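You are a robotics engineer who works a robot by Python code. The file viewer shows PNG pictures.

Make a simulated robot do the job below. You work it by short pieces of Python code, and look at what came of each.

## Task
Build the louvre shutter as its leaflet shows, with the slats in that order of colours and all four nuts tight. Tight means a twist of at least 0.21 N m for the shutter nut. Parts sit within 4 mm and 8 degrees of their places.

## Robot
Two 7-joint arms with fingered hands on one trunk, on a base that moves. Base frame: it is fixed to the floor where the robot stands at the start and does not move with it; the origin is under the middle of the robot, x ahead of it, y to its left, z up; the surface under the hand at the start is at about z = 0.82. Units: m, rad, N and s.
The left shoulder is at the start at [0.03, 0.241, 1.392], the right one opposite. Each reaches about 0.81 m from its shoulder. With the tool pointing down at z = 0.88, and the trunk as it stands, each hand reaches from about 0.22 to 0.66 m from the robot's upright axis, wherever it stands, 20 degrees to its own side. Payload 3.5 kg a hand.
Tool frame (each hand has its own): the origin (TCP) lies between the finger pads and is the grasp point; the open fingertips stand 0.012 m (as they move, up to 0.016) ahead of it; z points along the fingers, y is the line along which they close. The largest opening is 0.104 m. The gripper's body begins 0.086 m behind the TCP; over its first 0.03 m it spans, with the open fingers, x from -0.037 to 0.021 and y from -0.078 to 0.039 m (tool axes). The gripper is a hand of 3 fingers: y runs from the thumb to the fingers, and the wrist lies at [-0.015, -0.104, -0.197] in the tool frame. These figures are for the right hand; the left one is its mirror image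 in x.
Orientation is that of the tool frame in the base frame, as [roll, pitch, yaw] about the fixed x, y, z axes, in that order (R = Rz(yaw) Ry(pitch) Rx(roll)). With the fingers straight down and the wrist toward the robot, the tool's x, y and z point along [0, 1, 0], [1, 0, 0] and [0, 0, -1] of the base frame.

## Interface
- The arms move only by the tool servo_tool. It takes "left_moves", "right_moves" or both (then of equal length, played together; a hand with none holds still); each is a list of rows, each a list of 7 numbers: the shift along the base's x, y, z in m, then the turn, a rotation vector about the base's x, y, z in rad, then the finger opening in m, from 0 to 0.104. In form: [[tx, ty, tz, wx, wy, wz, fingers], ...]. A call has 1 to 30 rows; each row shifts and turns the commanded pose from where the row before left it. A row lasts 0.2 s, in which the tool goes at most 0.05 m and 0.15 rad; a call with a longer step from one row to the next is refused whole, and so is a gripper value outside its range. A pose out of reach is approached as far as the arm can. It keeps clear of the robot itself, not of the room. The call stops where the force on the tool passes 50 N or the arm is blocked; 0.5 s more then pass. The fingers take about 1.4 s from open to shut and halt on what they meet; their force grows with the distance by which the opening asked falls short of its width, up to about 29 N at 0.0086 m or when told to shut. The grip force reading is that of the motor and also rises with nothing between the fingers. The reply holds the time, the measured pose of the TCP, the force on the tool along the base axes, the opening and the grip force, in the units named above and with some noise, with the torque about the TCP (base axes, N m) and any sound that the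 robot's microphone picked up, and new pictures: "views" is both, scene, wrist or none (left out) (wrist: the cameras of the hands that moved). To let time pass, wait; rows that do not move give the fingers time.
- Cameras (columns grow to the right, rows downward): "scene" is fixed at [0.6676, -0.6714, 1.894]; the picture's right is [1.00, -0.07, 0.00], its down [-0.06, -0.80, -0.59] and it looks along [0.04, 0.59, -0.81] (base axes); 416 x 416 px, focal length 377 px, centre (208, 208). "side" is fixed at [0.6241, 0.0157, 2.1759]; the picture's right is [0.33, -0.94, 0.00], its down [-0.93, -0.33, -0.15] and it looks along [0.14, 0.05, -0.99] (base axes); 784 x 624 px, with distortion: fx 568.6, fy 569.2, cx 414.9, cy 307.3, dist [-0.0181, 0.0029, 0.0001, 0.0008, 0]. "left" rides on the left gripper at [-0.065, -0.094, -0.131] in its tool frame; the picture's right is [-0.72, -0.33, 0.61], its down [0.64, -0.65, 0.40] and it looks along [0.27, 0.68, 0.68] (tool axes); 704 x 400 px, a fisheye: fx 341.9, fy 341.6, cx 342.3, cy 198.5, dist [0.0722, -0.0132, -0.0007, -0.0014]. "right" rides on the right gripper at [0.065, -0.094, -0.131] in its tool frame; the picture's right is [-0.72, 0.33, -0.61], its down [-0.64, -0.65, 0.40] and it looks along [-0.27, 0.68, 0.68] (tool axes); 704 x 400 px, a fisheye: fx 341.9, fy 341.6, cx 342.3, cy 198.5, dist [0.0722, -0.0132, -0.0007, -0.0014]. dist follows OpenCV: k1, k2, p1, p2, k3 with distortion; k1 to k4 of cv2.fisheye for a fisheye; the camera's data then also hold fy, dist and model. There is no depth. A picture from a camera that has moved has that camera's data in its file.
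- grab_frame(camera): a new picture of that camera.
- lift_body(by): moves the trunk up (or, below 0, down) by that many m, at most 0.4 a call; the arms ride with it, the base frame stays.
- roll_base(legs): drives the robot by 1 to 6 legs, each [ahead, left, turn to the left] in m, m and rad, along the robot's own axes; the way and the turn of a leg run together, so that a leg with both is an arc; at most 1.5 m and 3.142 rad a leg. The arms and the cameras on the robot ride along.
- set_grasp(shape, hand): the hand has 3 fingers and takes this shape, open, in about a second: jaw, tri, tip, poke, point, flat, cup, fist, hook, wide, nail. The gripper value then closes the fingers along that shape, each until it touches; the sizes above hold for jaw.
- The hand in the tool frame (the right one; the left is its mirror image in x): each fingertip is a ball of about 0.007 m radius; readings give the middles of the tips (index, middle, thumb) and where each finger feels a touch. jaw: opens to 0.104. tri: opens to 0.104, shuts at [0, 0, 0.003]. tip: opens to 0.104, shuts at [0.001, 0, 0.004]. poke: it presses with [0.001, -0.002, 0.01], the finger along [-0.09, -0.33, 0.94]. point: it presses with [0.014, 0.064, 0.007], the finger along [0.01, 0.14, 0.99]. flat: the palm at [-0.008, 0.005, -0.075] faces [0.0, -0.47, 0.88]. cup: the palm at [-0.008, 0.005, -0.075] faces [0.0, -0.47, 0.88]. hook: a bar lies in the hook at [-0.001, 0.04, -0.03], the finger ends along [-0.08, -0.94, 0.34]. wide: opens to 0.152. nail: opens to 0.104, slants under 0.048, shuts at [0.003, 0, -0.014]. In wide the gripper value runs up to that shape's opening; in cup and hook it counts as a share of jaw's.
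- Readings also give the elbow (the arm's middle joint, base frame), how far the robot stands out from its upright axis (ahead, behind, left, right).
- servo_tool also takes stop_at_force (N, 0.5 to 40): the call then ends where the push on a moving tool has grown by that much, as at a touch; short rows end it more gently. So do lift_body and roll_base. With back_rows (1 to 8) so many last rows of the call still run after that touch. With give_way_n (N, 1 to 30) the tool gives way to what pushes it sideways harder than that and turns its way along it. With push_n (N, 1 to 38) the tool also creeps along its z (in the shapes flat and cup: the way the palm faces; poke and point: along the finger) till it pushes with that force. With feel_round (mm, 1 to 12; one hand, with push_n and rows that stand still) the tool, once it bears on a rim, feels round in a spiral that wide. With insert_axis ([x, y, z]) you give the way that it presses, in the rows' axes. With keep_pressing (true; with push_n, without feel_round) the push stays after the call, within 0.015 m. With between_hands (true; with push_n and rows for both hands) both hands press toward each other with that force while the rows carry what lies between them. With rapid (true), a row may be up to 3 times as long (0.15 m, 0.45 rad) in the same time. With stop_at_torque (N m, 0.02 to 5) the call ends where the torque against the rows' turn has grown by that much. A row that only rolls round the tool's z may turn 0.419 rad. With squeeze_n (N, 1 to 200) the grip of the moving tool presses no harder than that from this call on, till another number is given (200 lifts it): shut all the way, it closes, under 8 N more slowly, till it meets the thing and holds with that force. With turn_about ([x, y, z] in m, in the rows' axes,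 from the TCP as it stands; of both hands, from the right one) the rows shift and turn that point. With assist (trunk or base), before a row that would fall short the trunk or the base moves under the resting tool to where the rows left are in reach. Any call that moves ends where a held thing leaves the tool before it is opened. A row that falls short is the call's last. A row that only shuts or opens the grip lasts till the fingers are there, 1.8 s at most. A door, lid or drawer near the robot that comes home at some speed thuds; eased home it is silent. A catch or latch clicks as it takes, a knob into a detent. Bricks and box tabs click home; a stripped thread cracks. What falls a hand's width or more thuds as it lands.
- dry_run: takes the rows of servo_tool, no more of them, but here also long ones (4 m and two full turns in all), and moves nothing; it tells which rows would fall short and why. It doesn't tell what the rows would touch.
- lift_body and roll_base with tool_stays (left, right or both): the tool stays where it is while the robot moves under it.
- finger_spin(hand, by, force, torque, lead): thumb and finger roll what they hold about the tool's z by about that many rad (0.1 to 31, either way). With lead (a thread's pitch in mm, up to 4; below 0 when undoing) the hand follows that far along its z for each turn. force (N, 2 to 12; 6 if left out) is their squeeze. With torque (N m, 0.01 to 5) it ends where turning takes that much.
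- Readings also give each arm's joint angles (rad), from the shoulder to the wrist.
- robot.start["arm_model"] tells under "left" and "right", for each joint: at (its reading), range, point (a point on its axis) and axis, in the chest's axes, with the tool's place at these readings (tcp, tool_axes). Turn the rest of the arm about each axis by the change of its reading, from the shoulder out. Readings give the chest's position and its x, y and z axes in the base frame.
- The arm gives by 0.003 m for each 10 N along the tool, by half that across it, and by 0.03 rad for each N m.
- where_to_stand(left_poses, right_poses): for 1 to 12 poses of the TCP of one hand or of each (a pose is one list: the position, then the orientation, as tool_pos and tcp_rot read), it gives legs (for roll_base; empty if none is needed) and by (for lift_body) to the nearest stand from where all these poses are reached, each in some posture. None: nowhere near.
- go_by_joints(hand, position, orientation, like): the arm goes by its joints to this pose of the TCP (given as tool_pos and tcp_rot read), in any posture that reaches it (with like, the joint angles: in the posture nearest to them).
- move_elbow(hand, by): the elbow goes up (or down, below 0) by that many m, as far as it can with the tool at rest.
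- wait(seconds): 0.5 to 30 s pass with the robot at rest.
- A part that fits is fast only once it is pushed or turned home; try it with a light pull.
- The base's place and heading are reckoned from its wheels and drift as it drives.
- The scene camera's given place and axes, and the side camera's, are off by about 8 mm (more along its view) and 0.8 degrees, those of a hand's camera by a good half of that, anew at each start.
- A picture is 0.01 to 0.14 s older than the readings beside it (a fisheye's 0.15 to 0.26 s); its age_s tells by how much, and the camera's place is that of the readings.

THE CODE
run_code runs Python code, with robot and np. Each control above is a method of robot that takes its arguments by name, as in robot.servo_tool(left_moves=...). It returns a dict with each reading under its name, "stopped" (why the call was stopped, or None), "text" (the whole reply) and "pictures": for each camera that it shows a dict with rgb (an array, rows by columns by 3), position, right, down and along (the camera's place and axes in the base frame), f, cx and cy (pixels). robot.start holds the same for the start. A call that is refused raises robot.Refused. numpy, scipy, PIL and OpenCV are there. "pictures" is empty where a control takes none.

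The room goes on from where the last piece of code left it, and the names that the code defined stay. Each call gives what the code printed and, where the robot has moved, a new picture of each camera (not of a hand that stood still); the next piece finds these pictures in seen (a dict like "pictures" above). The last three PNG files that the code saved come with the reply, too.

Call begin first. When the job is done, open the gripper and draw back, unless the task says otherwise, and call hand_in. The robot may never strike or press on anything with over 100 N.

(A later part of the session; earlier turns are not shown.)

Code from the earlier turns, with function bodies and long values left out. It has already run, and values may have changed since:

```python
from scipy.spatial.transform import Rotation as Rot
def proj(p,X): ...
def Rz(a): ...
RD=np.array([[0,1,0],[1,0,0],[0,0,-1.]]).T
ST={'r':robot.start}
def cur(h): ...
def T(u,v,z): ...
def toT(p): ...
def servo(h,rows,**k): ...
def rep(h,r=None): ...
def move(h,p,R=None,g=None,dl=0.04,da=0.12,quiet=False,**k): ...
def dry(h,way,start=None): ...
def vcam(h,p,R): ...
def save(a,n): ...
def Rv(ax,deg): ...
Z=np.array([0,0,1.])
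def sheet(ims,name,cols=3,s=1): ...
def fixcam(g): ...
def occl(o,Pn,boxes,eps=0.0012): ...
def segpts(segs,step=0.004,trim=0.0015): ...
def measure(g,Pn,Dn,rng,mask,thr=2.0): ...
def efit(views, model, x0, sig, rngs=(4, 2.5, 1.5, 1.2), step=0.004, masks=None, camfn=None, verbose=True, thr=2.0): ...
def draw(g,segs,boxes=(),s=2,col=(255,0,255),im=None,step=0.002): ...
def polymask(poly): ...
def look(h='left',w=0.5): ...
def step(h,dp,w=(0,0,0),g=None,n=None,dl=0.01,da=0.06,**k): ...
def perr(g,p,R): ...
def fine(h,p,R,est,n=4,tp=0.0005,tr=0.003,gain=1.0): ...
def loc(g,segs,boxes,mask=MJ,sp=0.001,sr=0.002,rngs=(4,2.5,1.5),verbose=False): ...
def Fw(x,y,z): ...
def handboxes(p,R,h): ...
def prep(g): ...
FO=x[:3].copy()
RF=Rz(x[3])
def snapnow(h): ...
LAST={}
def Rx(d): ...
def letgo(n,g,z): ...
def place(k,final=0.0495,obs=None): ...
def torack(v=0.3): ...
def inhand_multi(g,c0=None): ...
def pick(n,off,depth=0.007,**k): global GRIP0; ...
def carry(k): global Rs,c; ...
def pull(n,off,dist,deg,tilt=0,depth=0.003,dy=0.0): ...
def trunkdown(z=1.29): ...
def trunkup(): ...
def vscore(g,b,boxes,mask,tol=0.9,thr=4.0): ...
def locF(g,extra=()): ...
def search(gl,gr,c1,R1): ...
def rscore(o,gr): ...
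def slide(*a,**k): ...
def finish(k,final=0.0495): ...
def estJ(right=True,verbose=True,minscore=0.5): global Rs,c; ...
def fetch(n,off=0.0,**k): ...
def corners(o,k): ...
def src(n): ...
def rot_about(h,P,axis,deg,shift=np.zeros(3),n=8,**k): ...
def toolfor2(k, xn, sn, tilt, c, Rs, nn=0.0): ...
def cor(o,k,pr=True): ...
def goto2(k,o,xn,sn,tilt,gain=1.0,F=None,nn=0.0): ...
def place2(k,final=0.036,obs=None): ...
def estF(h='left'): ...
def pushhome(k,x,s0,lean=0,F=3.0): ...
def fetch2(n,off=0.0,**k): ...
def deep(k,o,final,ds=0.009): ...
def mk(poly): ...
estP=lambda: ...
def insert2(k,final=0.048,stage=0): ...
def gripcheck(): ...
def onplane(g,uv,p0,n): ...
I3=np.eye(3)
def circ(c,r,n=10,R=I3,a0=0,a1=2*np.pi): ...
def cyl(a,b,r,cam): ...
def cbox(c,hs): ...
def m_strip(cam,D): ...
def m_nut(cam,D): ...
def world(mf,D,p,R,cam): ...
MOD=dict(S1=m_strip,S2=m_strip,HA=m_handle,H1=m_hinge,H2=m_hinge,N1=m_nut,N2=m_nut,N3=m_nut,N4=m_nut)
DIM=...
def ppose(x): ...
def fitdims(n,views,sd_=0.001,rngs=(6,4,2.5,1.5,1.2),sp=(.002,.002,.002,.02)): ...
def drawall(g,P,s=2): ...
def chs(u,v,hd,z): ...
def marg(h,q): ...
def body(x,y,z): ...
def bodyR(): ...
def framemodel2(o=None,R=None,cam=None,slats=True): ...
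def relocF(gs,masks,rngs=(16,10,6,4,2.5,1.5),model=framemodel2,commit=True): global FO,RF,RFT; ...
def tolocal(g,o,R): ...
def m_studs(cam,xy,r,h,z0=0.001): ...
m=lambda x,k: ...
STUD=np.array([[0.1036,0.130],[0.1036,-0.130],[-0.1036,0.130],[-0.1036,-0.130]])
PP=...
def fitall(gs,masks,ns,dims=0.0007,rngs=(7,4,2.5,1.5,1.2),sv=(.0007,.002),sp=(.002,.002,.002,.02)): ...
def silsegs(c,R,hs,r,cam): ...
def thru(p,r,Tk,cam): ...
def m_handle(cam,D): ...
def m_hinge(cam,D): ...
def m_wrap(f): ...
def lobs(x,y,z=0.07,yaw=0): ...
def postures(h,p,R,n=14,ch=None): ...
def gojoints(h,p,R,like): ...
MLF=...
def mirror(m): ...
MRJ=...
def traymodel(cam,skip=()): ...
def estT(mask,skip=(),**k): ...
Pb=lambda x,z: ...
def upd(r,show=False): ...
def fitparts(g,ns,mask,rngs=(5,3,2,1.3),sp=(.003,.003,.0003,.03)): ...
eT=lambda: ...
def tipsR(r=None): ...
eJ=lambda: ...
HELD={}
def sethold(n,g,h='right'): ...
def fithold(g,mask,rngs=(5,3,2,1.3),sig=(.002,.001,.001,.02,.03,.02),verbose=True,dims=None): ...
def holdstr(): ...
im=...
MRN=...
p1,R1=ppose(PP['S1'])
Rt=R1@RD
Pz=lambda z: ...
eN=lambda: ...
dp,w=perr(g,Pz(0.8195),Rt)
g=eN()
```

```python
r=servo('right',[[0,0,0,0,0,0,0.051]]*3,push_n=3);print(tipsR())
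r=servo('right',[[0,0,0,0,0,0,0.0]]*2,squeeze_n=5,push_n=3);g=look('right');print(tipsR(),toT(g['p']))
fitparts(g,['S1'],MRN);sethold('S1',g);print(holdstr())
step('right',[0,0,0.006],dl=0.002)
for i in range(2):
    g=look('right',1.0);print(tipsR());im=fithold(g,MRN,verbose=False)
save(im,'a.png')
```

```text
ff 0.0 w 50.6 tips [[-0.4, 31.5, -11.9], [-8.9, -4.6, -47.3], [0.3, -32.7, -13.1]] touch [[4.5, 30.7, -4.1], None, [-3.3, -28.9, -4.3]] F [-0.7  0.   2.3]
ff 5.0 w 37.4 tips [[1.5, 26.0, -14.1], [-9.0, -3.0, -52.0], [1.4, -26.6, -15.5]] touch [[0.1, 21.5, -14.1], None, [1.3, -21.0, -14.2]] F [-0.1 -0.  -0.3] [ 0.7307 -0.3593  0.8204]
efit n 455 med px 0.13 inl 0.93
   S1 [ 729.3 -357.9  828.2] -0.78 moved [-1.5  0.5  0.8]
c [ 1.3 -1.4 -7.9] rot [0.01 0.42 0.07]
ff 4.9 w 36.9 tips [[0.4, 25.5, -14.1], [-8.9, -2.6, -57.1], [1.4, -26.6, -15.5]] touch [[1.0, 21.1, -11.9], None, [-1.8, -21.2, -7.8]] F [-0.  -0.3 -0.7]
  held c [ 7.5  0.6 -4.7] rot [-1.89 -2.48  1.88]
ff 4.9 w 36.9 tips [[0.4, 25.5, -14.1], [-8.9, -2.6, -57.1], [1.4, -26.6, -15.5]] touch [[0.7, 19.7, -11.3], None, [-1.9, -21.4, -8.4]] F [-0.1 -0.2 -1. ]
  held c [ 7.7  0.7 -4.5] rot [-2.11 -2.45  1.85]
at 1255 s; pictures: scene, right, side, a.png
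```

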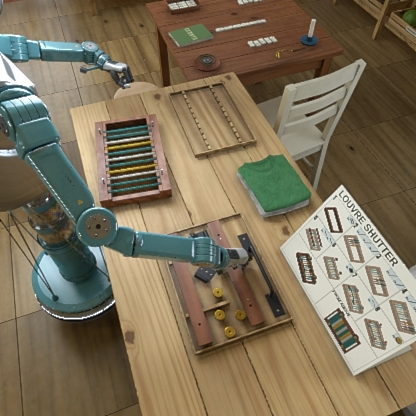

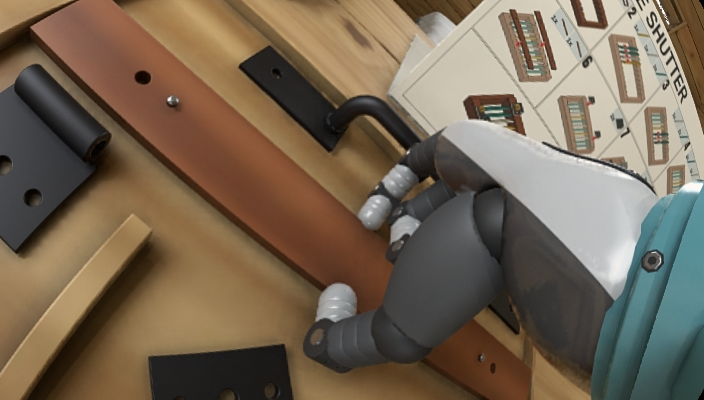

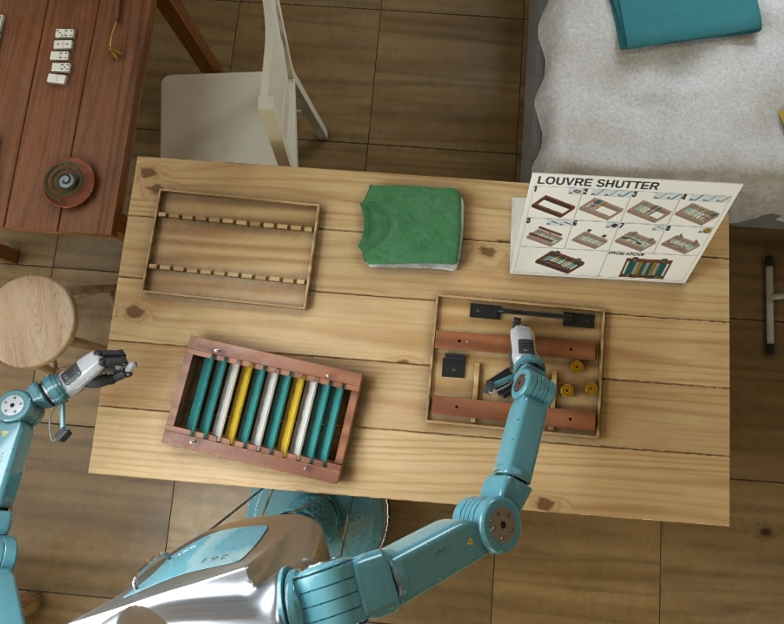

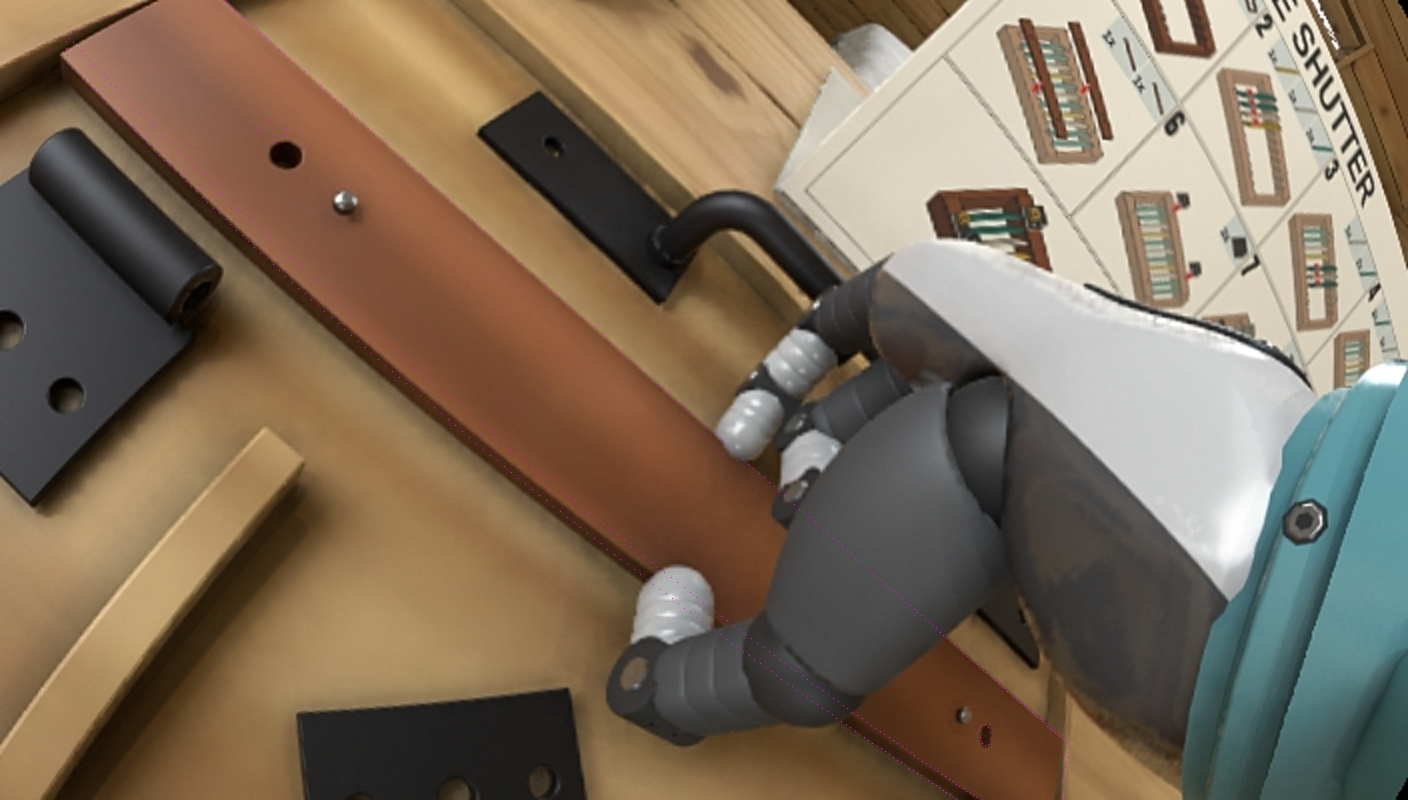

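```python
def escore(g,segs,boxes,mask,tol=0.8,thr=4.0,step=0.003):
    segs=np.array(segs);i,t=segpts(segs,step);Pn=segs[i,0]+t[:,None]*(segs[i,1]-segs[i,0]);D=segs[i,1]-segs[i,0];D/=np.linalg.norm(D,axis=1,keepdims=True)
    uv0=proj(g,Pn);vis=~occl(np.array(g['position']),Pn,boxes)&(uv0[:,0]>4)&(uv0[:,0]<699)&(uv0[:,1]>4)&(uv0[:,1]<395)&((Pn-g['position'])@g['along']>0)
    vis[vis]&=mask[uv0[vis,1].astype(int),uv0[vis,0].astype(int)]>0
    if vis.sum()<5: return 0.0
    ok,uv,n,w=measure(g,Pn[vis],D[vis],1.5,mask,thr);good=ok&(np.abs(((uv-uv0[vis])*n).sum(1))<tol)
    ii=i[vis];sc=[(good[ii==j].mean(),np.sqrt((ii==j).sum())) for j in set(ii)]
    return sum(a*b_ for a,b_ in sc)/sum(b_ for a,b_ in sc)
def holdmulti(g,mask,c0,starts,rngs=(5,3,2,1.3),sig=(.001,.001,.001,.04,.02,.02),good=0.9):
    n=HELD['n'];v=dict(vcam(g['hand'],np.zeros(3),I3),rgb=g['rgb'],f32b=prep(g));best=None
    for st in starts:
        R0=Rot.from_rotvec(np.radians(st[:3])).as_matrix()@HELD.get('R0',RD);cc=np.array(c0)+(np.array(st[3:])/1000 if len(st)>3 else 0)
        m=lambda x,k:world(MOD[n],DIM[n],cc+x[:3],Rot.from_rotvec(x[3:6]).as_matrix()@R0,v['position'])
        x,sd=efit([v],m,np.zeros(6),sig,rngs=rngs,step=0.003,masks=[mask],verbose=False);s=escore(v,*m(x,0),mask)
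        if best is None or s>best[0]: best=(s,cc+x[:3],Rot.from_rotvec(x[3:6]).as_matrix()@R0,draw(v,*m(x,0)))
        if s>good: break
    HELD.update(c=best[1],R=best[2]);print('  held %.2f'%best[0],holdstr());return best[0],best[3]
ST3=[(a,b,c_) for a in (0,-5,5) for b in (0,-1.5,1.5) for c_ in (0,-1.5,1.5)]
s,im=holdmulti(g,MRN,[0.0013,-0.0003,-0.0055],ST3)
g=look('right',2.0);print(tipsR());fithold(g,MRN,rngs=(2,1.3))
save(im,'a.png')
```

```text
held 0.94 c [-1.3  0.3 -4.1] rot [-6.47 -0.16 -0.33]
ff 4.6 w 36.9 tips [[0.4, 25.5, -14.1], [-8.9, -2.6, -57.1], [1.4, -26.6, -15.5]] touch [[1.5, 19.9, -11.9], None, [-2.5, -21.1, -8.4]] F [-0.1  0.  -0.7]
efit n 275 med px 0.09 inl 0.98
  held c [-1.4  0.4 -4.1] rot [-6.47 -0.13 -0.35]
at 1257 s; pictures: scene, side, a.png
```

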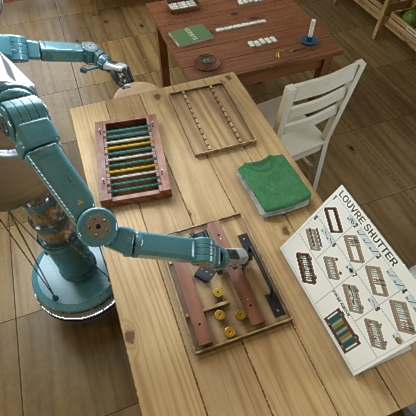

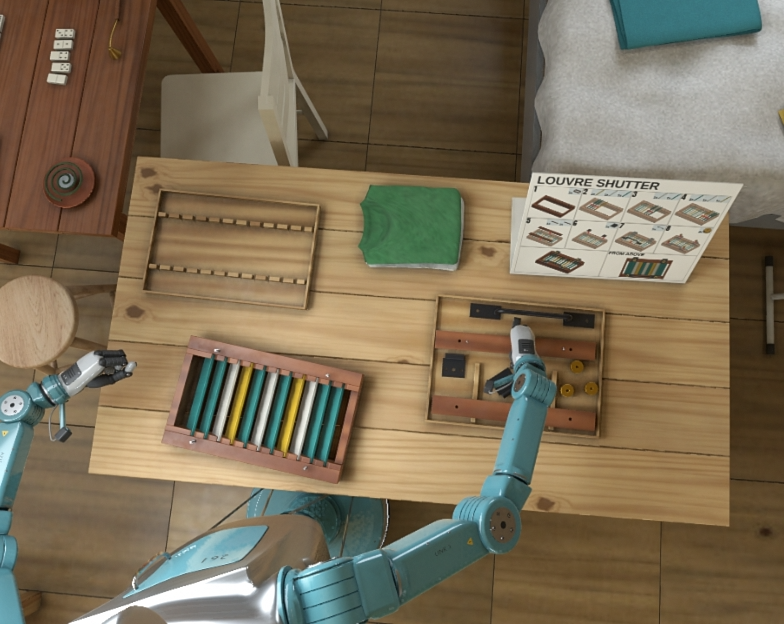

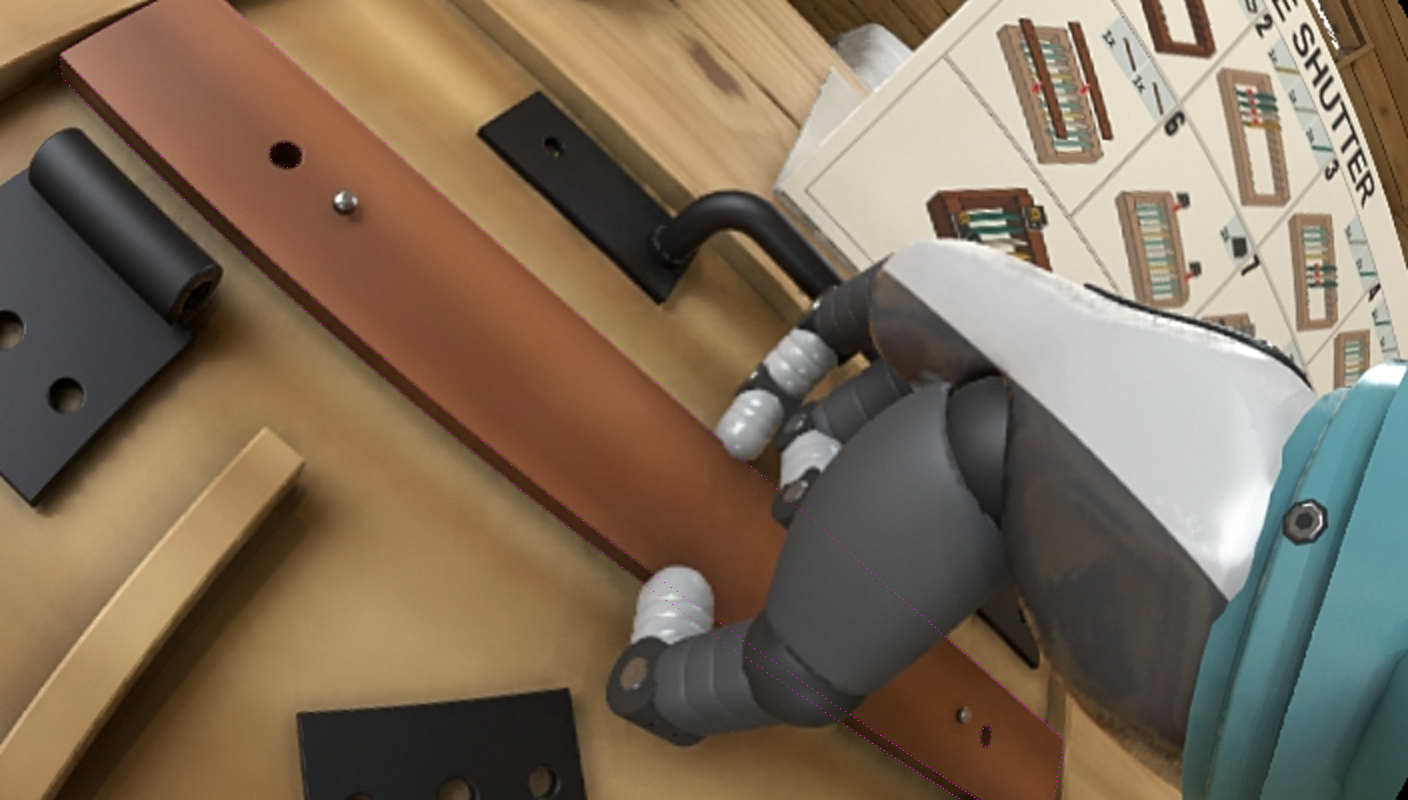

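```python
print(toT(g['p']))
step('right',[0,0,0.008],dl=0.002)
for i in range(3):
    g=look('right',1.5);print(tipsR(),toT(g['p']));s,im=holdmulti(g,MRN,HELD['c'],[tuple(np.degrees(Rot.from_matrix(HELD['R']@RD.T).as_rotvec()))]+ST3[:9])
save(im,'a.png')
```

```text
[ 0.7298 -0.3588  0.8258]
ff 4.8 w 36.9 tips [[0.4, 25.5, -14.1], [-8.9, -2.6, -57.1], [1.4, -26.6, -15.5]] touch [[1.5, 20.0, -11.3], None, [-1.6, -21.9, -7.6]] F [ 0.1 -0.1 -1. ] [ 0.7311 -0.3595  0.8349]
  held 0.92 c [-1.6  0.3 -4.2] rot [-6.42 -0.17 -0.38]
ff 5.0 w 36.9 tips [[0.4, 25.5, -14.1], [-8.9, -2.6, -57.1], [1.4, -26.6, -15.5]] touch [[1.3, 19.9, -12.4], None, [-1.7, -20.9, -7.4]] F [ 0.1  0.2 -0.9] [ 0.7311 -0.3595  0.835 ]
  held 0.93 c [-1.6  0.3 -4.2] rot [-6.43 -0.16 -0.38]
ff 4.9 w 36.9 tips [[0.4, 25.5, -14.1], [-8.9, -2.6, -57.1], [1.4, -26.6, -15.5]] touch [[0.4, 19.9, -11.3], None, [-1.6, -21.1, -7.9]] F [-0.1  0.1 -1. ] [ 0.7311 -0.3595  0.835 ]
  held 0.94 c [-1.6  0.3 -4.2] rot [-6.39 -0.16 -0.39]
at 1263 s; pictures: scene, right, side, a.png
```

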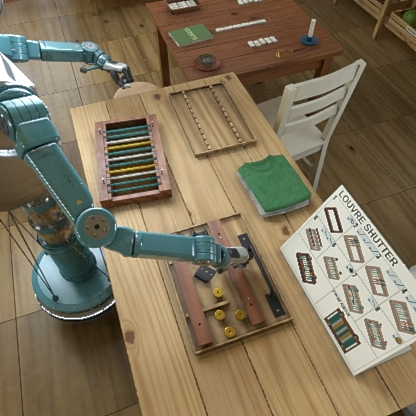

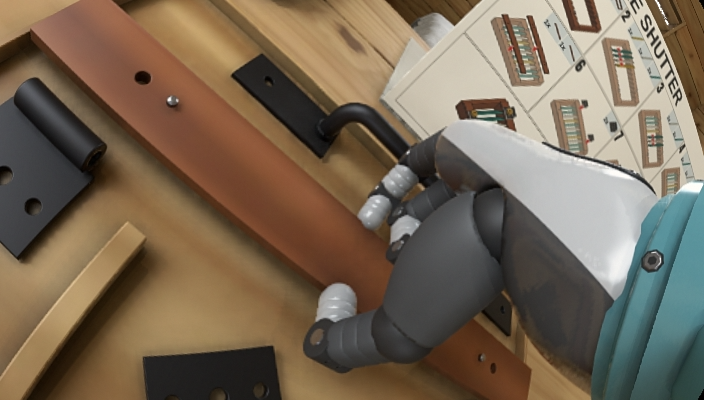

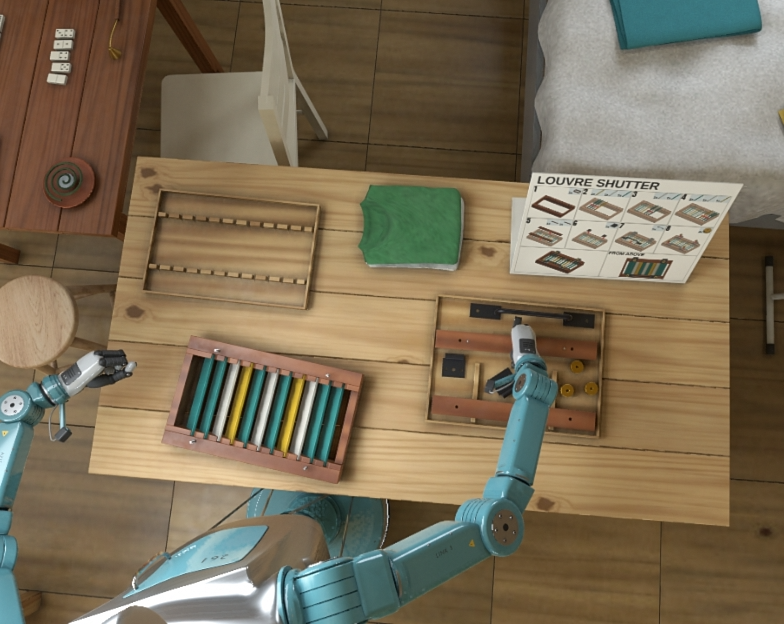

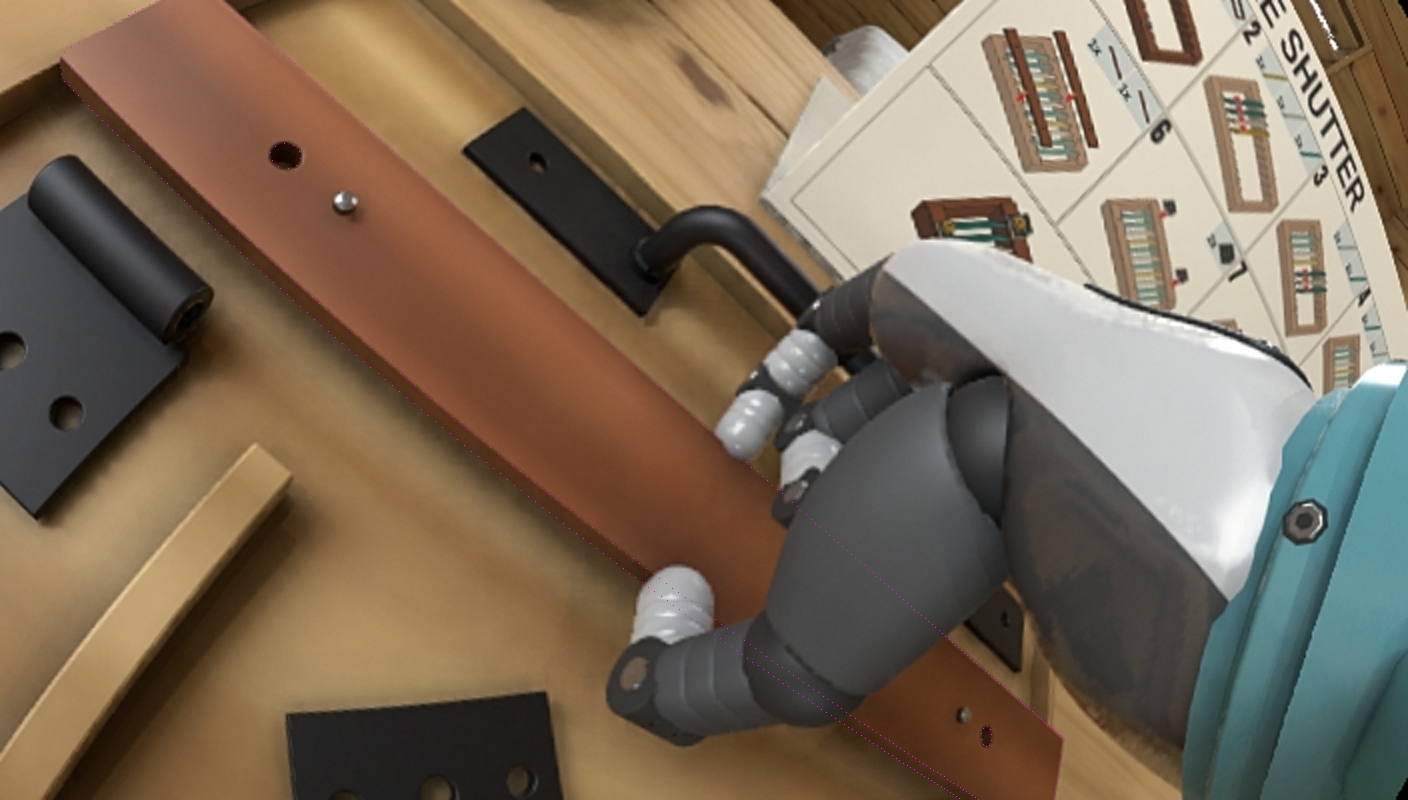

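```python
ONF={}   # parts placed on the frame: name -> (x,y,z,yaw) in frame coordinates
def frameall(cam,o=None,R=None):
    S,B=framemodel2(o,R);o=FO if o is None else o;R=RF if R is None else R;S=[S]
    for n,q in ONF.items():
        a,b=world(MOD[n],DIM[n],o+R@np.array(q[:3]),R@Rz(q[3]),cam);S.append(a);B=B+b
    return np.concatenate(S),B
def toolat(P,Rp): Rt=Rp@HELD['R'].T;return P-Rt@HELD['c'],Rt
def heldw(p,R,cam,c_=None,R_=None):
    n=HELD['n'];return world(MOD[n],DIM[n],p+R@(HELD['c'] if c_ is None else c_),R@(HELD['R'] if R_ is None else R_),cam)
def hboxR(p,R,w):
    return [(p+R@np.array([0,w/2+0.02,-0.02]),R,np.array([0.02,0.022,0.03])),(p+R@np.array([0,-w/2-0.018,-0.02]),R,np.array([0.011,0.02,0.03])),(p+R@np.array([-0.002,0.0,-0.075]),R,np.array([0.026,0.058,0.035])),(p+R@np.array([-0.008,-0.05,-0.14]),R,np.array([0.04,0.055,0.05]))]
def est2(mask,rngs=(3,2,1.3),sig=(.001,.001,.001,.02,.015,.015),obs=True,verbose=False):
    gr=look('right');gs=[gr]+([fixcam(snapnow('left'))] if obs else []);ms=[mask,MLF][:len(gs)];HB=[handboxes(*cur('left'),'left'),hboxR(gr['p'],gr['R'],ST['r']['right_gripper_width'])]
    FM=[frameall(g['position']) for g in gs]
    for k in range(len(gs)):
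        f=prep(gs[k]);gs[k]=loc(gs[k],FM[k][0],FM[k][1]+heldw(gr['p'],gr['R'],gs[k]['position'])[1]+HB[k],mask=ms[k],sp=0.0012,sr=0.003,rngs=(5,3,1.5));gs[k]['f32b']=f
    c0,R0=HELD['c'],HELD['R'];n=HELD['n']
    def hp(x,k): return gs[k]['p']+x[6+6*k:9+6*k],Rot.from_rotvec(x[9+6*k:12+6*k]).as_matrix()@gs[k]['R']
    def hm(x,k): return heldw(*hp(x,0),gs[k]['position'],c0+x[:3],Rot.from_rotvec(x[3:6]).as_matrix()@R0)
    def m(x,k): S,B=hm(x,k);return np.r_[S,FM[k][0]],B+FM[k][1]+HB[k]
    cf=lambda x,k:dict(vcam(gs[k]['hand'],*hp(x,k)),rgb=gs[k]['rgb'],f32b=gs[k]['f32b'])
    x,sd=efit(gs,m,np.zeros(6+6*len(gs)),np.r_[sig,([.001]*3+[.003]*3)*len(gs)],rngs=rngs,step=0.003,masks=ms,camfn=cf,verbose=verbose)
    o=dict(gs[0]);o['p'],o['R']=hp(x,0);o['c']=c0+x[:3];o['Rh']=Rot.from_rotvec(x[3:6]).as_matrix()@R0
    o['sc']=[escore(cf(x,k),hm(x,k)[0],m(x,k)[1],ms[k]) for k in range(len(gs))];o['ims']=[draw(cf(x,k),*m(x,k)) for k in range(len(gs))];o['gs']=[dict(gs[k],**cf(x,k)) for k in range(len(gs))]
    o['P']=o['p']+o['R']@o['c'];o['Rp']=o['R']@o['Rh'];HELD.update(c=o['c'],R=o['Rh']);LAST['o']=o;return o
def holes(o,pts,tg,pr=True):
    e=np.array([RF.T@(o['P']+o['Rp']@np.array(a)-FO)-np.r_[b,0] for a,b in zip(pts,tg)]);a=np.degrees(Rot.from_matrix(RF.T@o['Rp']).as_rotvec())
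    if pr: print('  [%s]'%' '.join('%.2f'%s for s in o['sc']),'holes',(e*1000).round(1).tolist(),'rot',a.round(1),'|',holdstr(),'F',(RF.T@np.array(ST['r']['right_mean force'])).round(1))
    return e
def held_ok():
    tc=ST['r'].get('right_touch')
    if not tc or tc[2] is None or (tc[0] is None and tc[1] is None): raise RuntimeError('lost? '+tipsR())
def slow(way,dl=0.015,da=0.04):
    t=dry('right',way)
    if 'every row' not in t: raise RuntimeError(t)
    for pp,RR in way:
        r=move('right',pp,RR,dl=dl,da=da,quiet=True)
        if r['stopped']: raise RuntimeError(r['stopped'])
        held_ok()
PP.pop('S1')
p,R=cur('right');Ptop,Rtop=toolat(Fw(0.1036,0,0.046),RF)
way=[(p+[0,0,0.045],R),(T(0.72,-0.20,0.885),R),(T(0.71,-0.08,0.912),Rv(Z,-4)@R),(Ptop+RF[:,0]*0.03-RF[:,1]*0.1,Rtop),(Ptop,Rtop)]
print(dry('right',way)[:200])
slow(way);print(tipsR());rep('right')
g=look('right');s,im=holdmulti(g,MRN,HELD['c'],[tuple(np.degrees(Rot.from_matrix(HELD['R']@RD.T).as_rotvec()))]+ST3[:18],good=0.8)
o=est2(MRN,verbose=True);HP=[(0,0.1303,0),(0,-0.1303,0)];e=holes(o,HP,STUD[:2]);sheet(o['ims'],'a.png',1)
```

```text
every row is in reach
right fingertips at the last pose, as now bent (base frame): [[0.598, 0.359, 0.92], [0.576, 0.347, 0.966], [0.547, 0.354, 0.927]]
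ff 5.0 w 36.8 tips [[0.4, 25.5, -14.1], [-8.9, -2.6, -57.1], [1.4, -26.6, -15.5]] touch [[0.6, 20.4, -12.7], None, [-2.2, -20.3, -7.1]] F [ 0.1  0.6 -1.2]
right T [0.645  0.1988 0.9076] rpy [-3.03  -0.001  1.678] F [ 0.1  0.6 -1.2] w 0.0368 ff 5.0 q [0.38, 0.176, -0.609, 1.824, -0.157, -1.751, 1.08]
  held 0.95 c [-1.8  0.3 -3.9] rot [-6.75 -0.58 -0.54]
efit n 1155 med px 0.17 inl 0.92
  [0.92 0.88] holes [[-0.4, 4.4, 44.2], [0.1, 3.8, 45.8]] rot [-0.3 -0.1  0.1] | c [-2.   0.3 -4. ] rot [-6.65 -0.48 -0.58] F [-0.3  0.1 -0.6]
at 1275 s; pictures: scene, right, side, a.png
```

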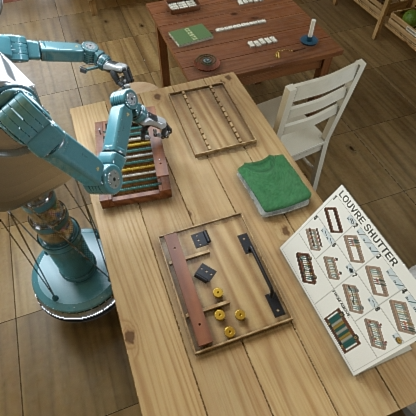

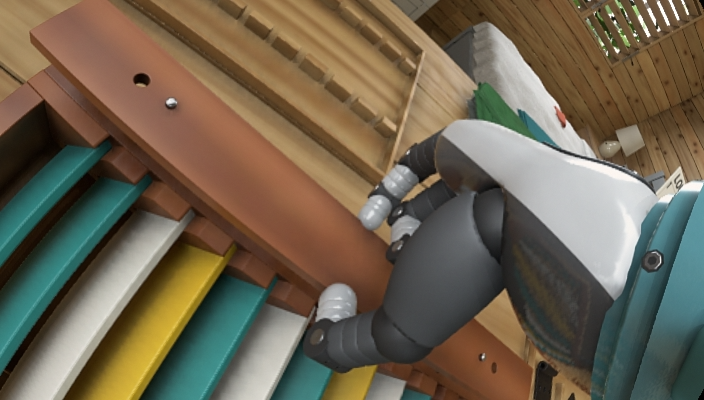

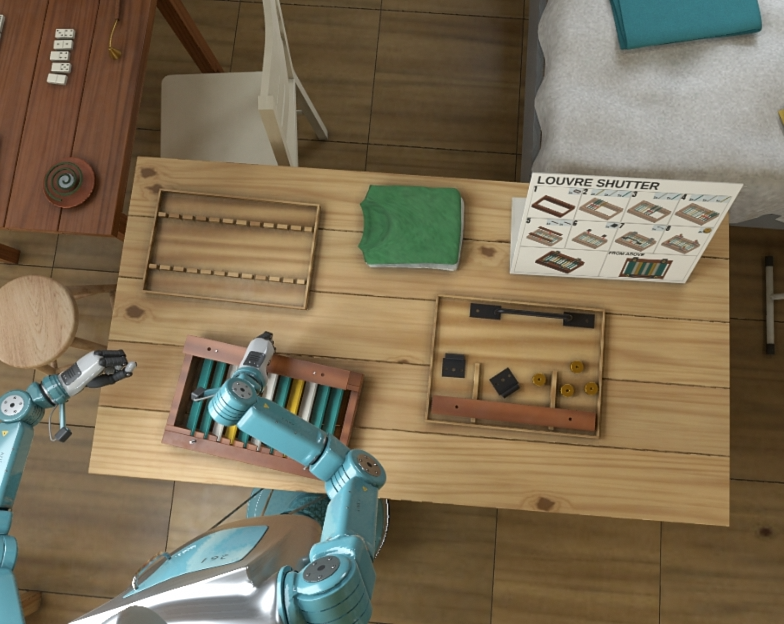

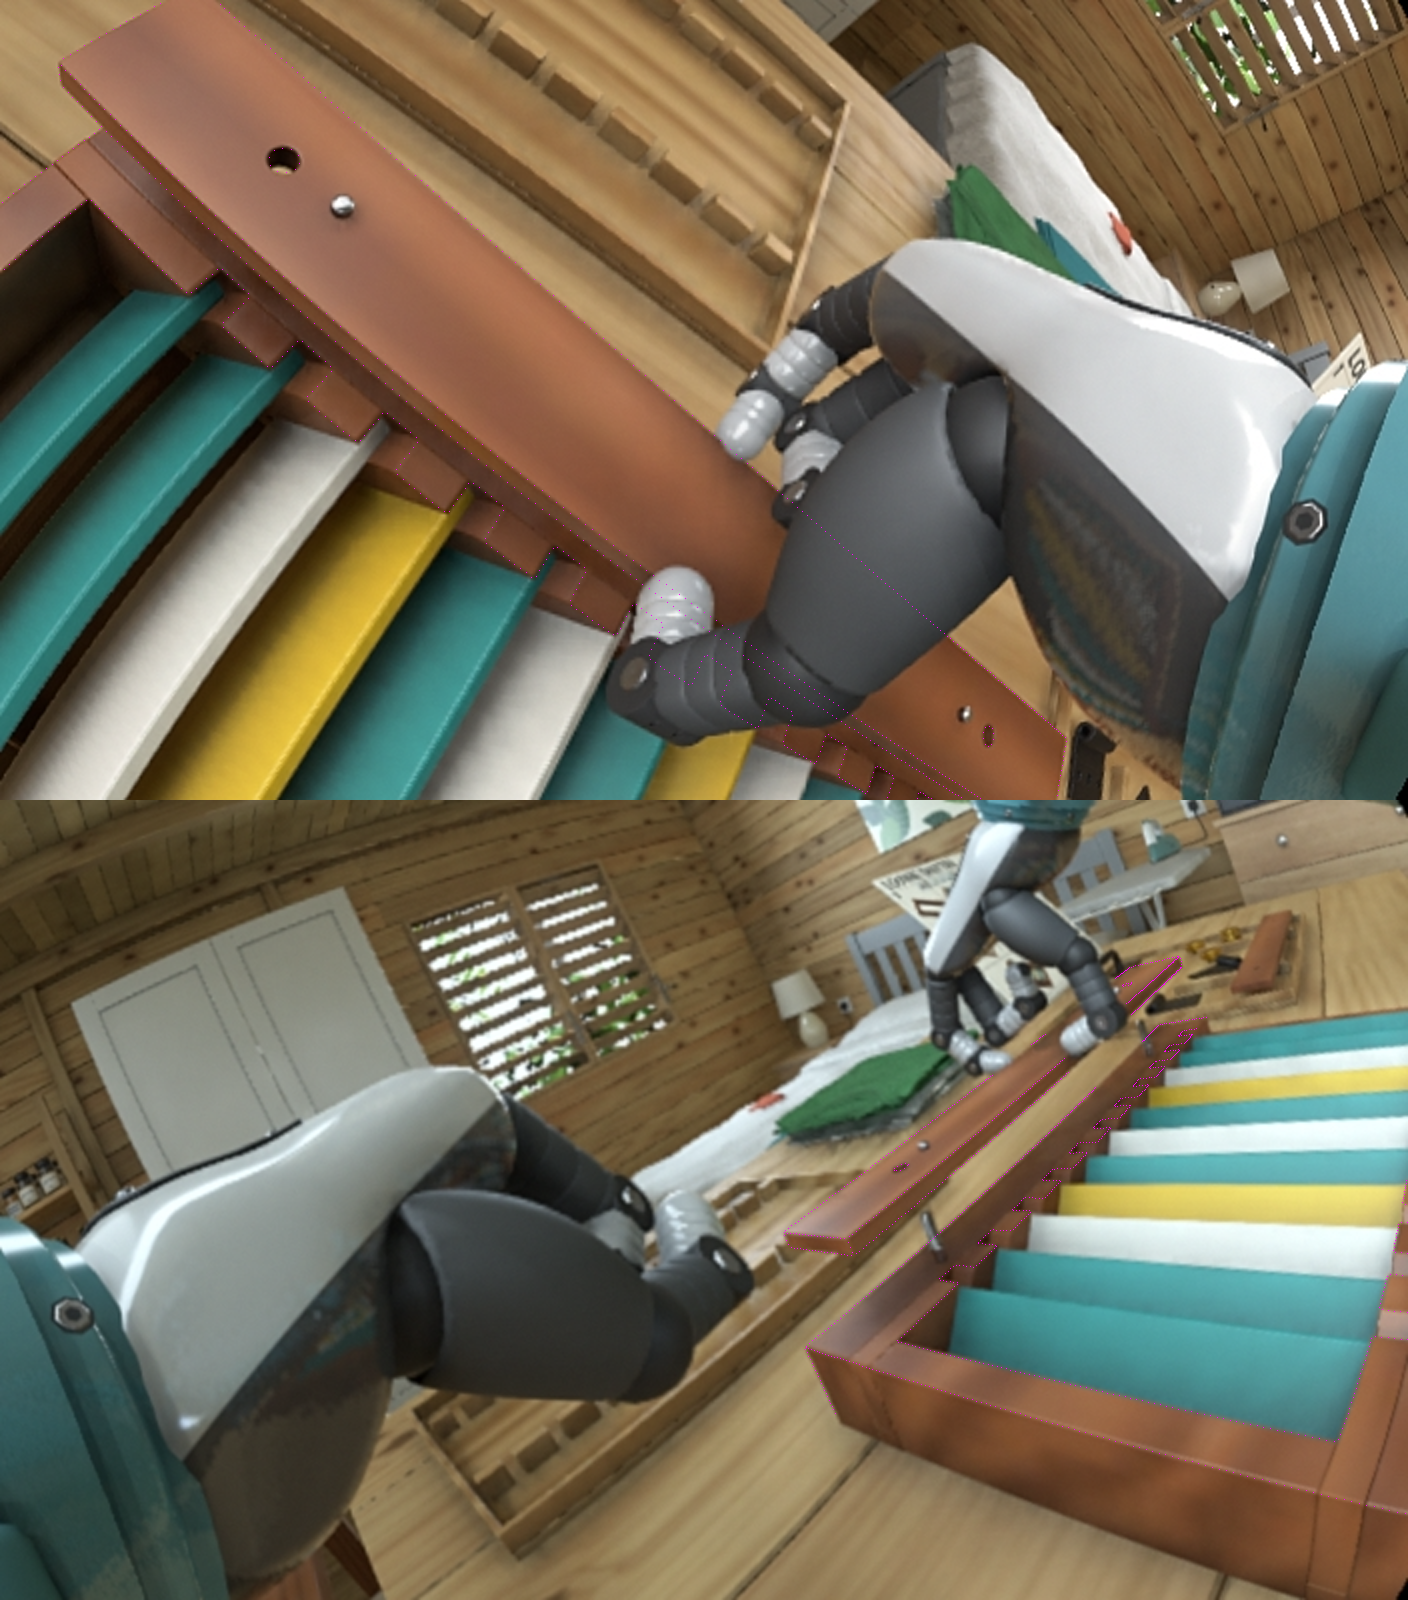

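```python
def goh(o,P,Rp,gain=1.0,F=None,dl=0.005):
    dp,w=perr(o,*toolat(P,Rp));kw=dict(stop_at_force=F) if F else {}
    return step('right',dp*gain,w*gain,dl=dl,da=0.02,**kw)
def alignh(o,P,Rp,pts,tg,mask,n=6,tol=0.0005,zmin=0.027,**k):
    for i in range(n):
        goh(o,P,Rp,1 if i==0 else 0.75,F=3 if i else None);held_ok();o=est2(mask,**k);e=holes(o,pts,tg)
        if min(o['sc'])<0.55: sheet(o['ims'],'a.png',1);raise RuntimeError('poor fit')
        if np.linalg.norm(e[:,:2],axis=1).max()<tol: break
    return o,e
goh(o,Fw(0.1036,0,0.036),RF);o=est2(MRN);e=holes(o,HP,STUD[:2])
o,e=alignh(o,Fw(0.1036,0,0.0305),RF@Rx(-0.6),HP,STUD[:2],MRN)
sheet([o['ims'][0],o['ims'][1][100:600,700:]],'a.png',1)
```

```text
[0.90 0.96] holes [[-1.3, -0.3, 34.5], [-2.9, -0.9, 35.8]] rot [-0.3  0.5 -0.4] | c [-2.1  0.2 -4. ] rot [-6.6  -0.4  -0.61] F [-0.1  0.3 -1.1]
  [0.89 0.98] holes [[-0.0, -0.5, 29.4], [0.1, -1.1, 31.1]] rot [-0.4  0.1  0. ] | c [-2.1  0.2 -4.1] rot [-6.58 -0.42 -0.57] F [-0.  -0.5 -0.8]
  [0.93 0.98] holes [[0.3, 0.5, 30.7], [0.9, -0.1, 32.3]] rot [-0.4 -0.6  0.1] | c [-1.3  0.3 -3.9] rot [-6.85 -0.59 -0.46] F [ 0.2  0.5 -0.6]
  [0.91 0.90] holes [[0.2, 0.3, 28.2], [0.3, -0.2, 31.3]] rot [-0.7  0.3  0. ] | c [-2.   0.2 -4. ] rot [-6.54 -0.21 -0.58] F [ 0.3  0.1 -1. ]
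at 1279 s; pictures: scene, right, side, a.png
```

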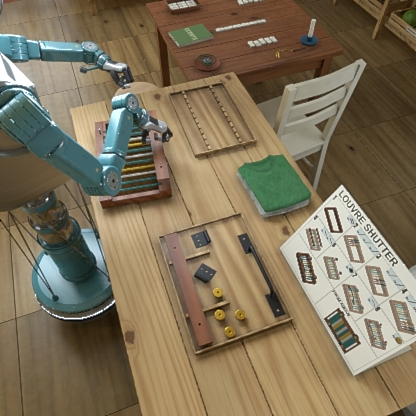

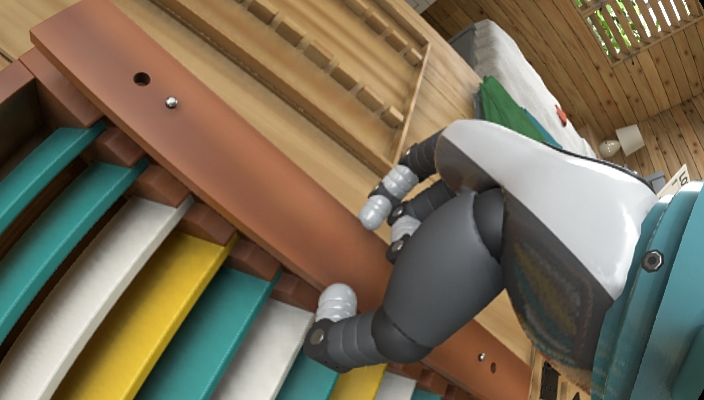

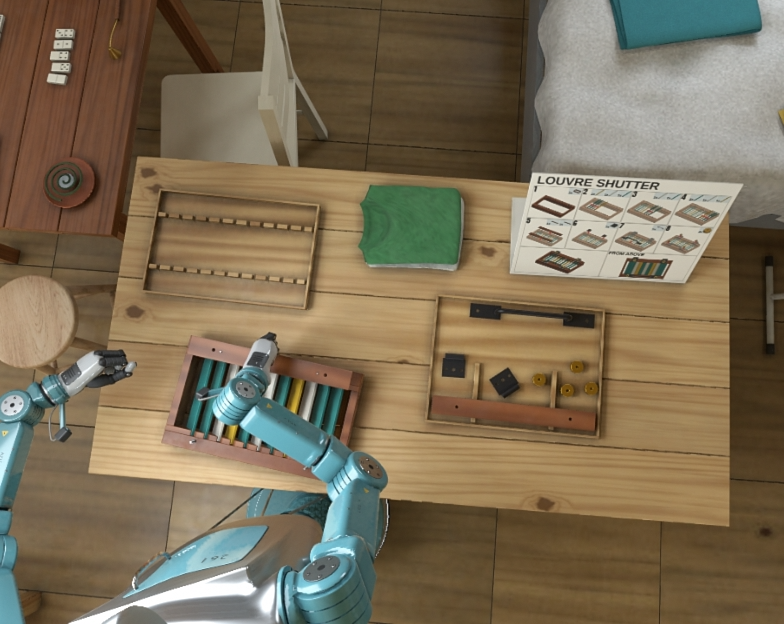

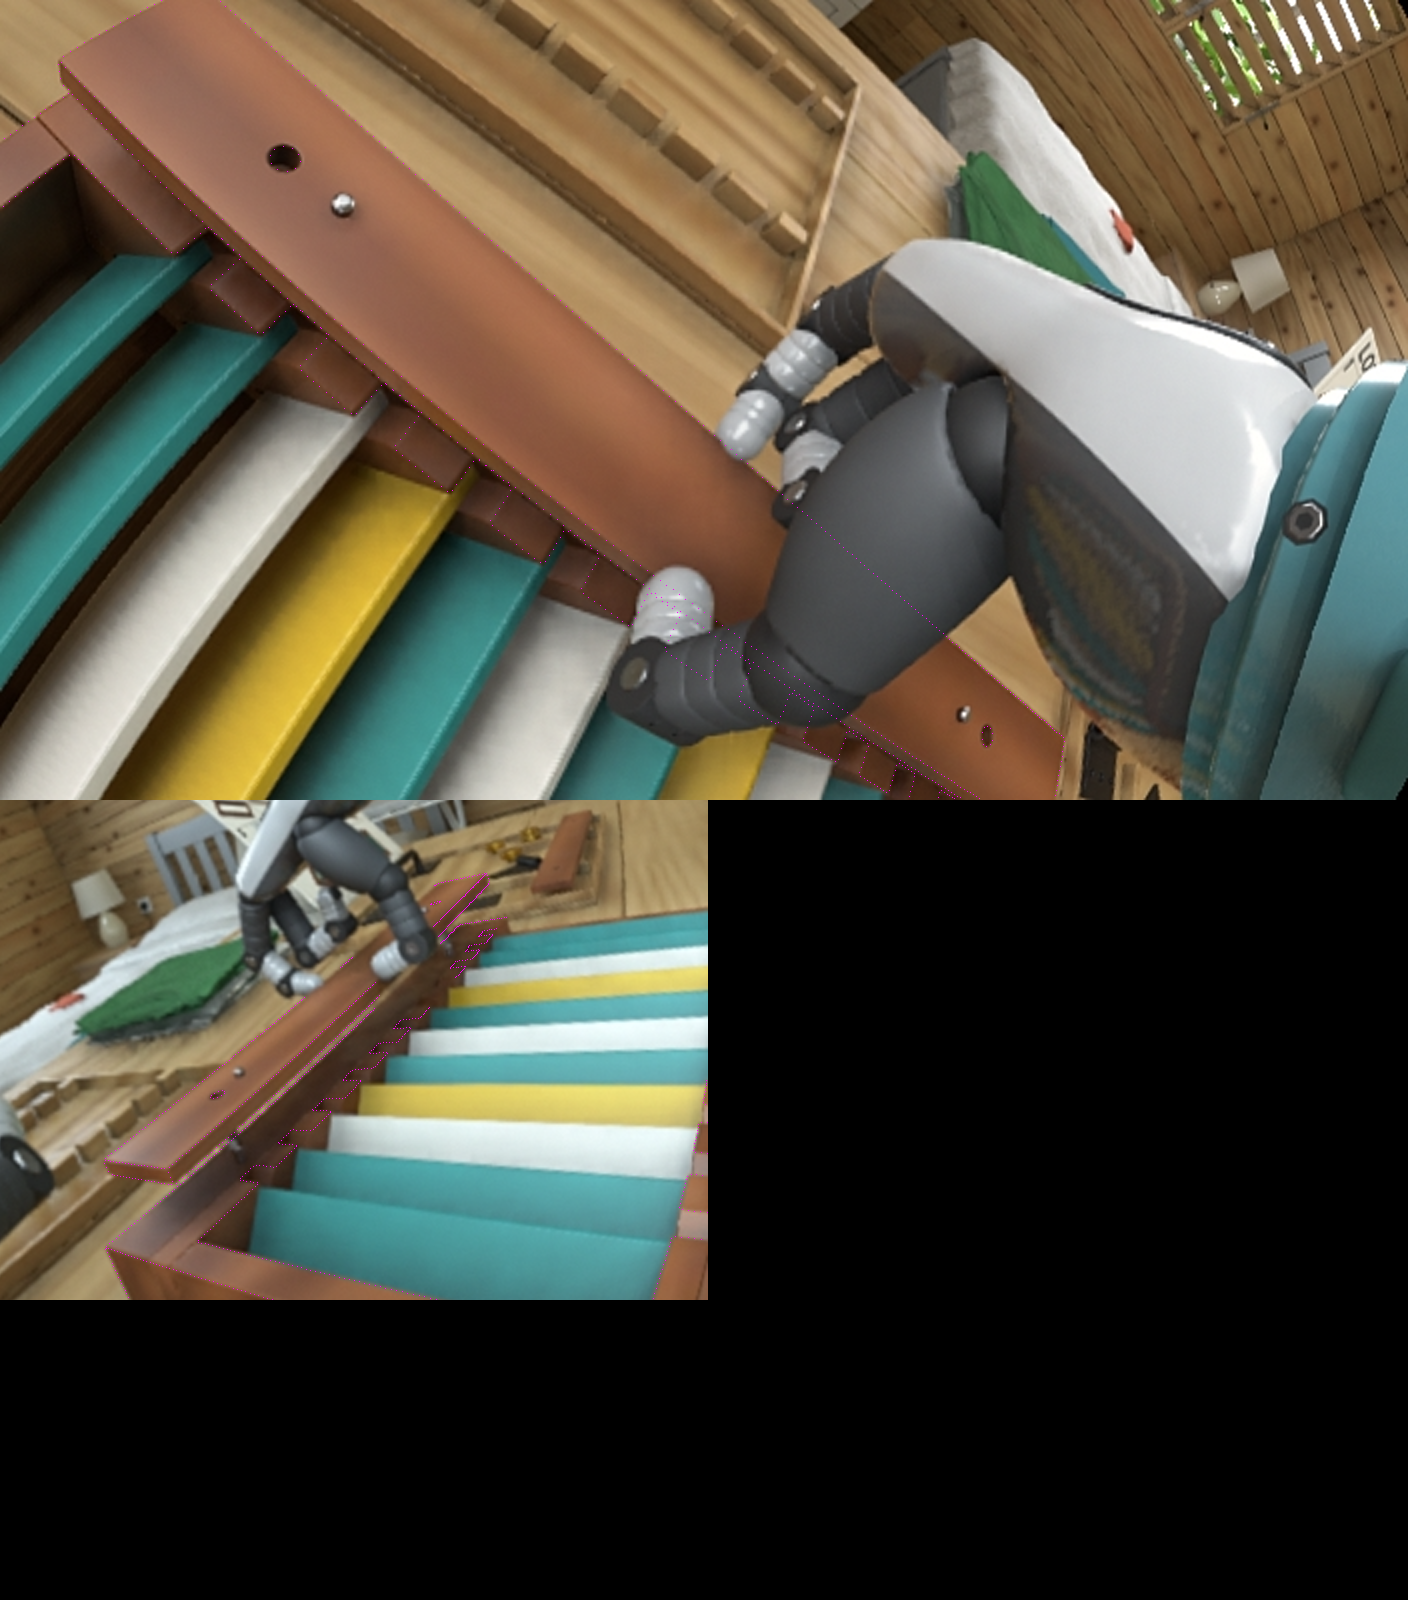

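```python
def downh(o,e,pts,tg,mask,zend,dz=0.004,F=2.5,corr=0.5,maxtilt=0.006,**k):
    for i in range(14):
        z=e[:,2].mean()
        if z<zend+0.0006: break
        lat=-e[:,:2].mean(0)*corr;d=RF@np.r_[lat,-min(dz if z>0.017 else 2*dz,z-zend)]
        r=step('right',d,dl=0.002,stop_at_force=F);held_ok();o=est2(mask,**k);e2=holes(o,pts,tg)
        stuck=(e[:,2]-e2[:,2]).min()<-d[2]*0.3 and e2[:,2].max()>zend+0.002;e=e2
        if r['stopped'] or stuck or min(o['sc'])<0.5 or np.ptp(e[:,2])>maxtilt: print('halt');break
    return o,e
o,e=downh(o,e,HP,STUD[:2],MRN,0.016)
sheet([o['ims'][0],o['ims'][1][100:600,700:]],'a.png',2,0.7)
```

```text
[0.91 0.97] holes [[0.9, -0.4, 24.3], [1.6, -0.9, 28.4]] rot [-0.9  0.2  0.1] | c [-2.1  0.2 -4.1] rot [-6.52 -0.39 -0.6 ] F [-0.1 -0.  -0.8]
  [0.85 0.94] holes [[0.6, -0.1, 19.9], [1.6, -0.7, 25.4]] rot [-1.2  0.3  0.2] | c [-2.2  0.1 -4.2] rot [-6.53 -0.71 -0.58] F [-0.1 -0.2 -0.8]
  [0.92 0.87] holes [[-0.5, 0.4, 16.5], [2.7, -0.1, 21.4]] rot [-1.1 -0.3  0.7] | c [-2.1  0.3 -4. ] rot [-6.71 -0.53 -0.6 ] F [-0.   0.1 -0.6]
  [0.86 0.89] holes [[-0.7, 0.1, 13.7], [0.0, -0.4, 18.6]] rot [-1.1  0.   0.2] | c [-2.2  0.2 -4.1] rot [-6.48 -0.53 -0.61] F [ 0.  -0.1 -0.5]
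at 1285 s; pictures: scene, right, side, a.png
```

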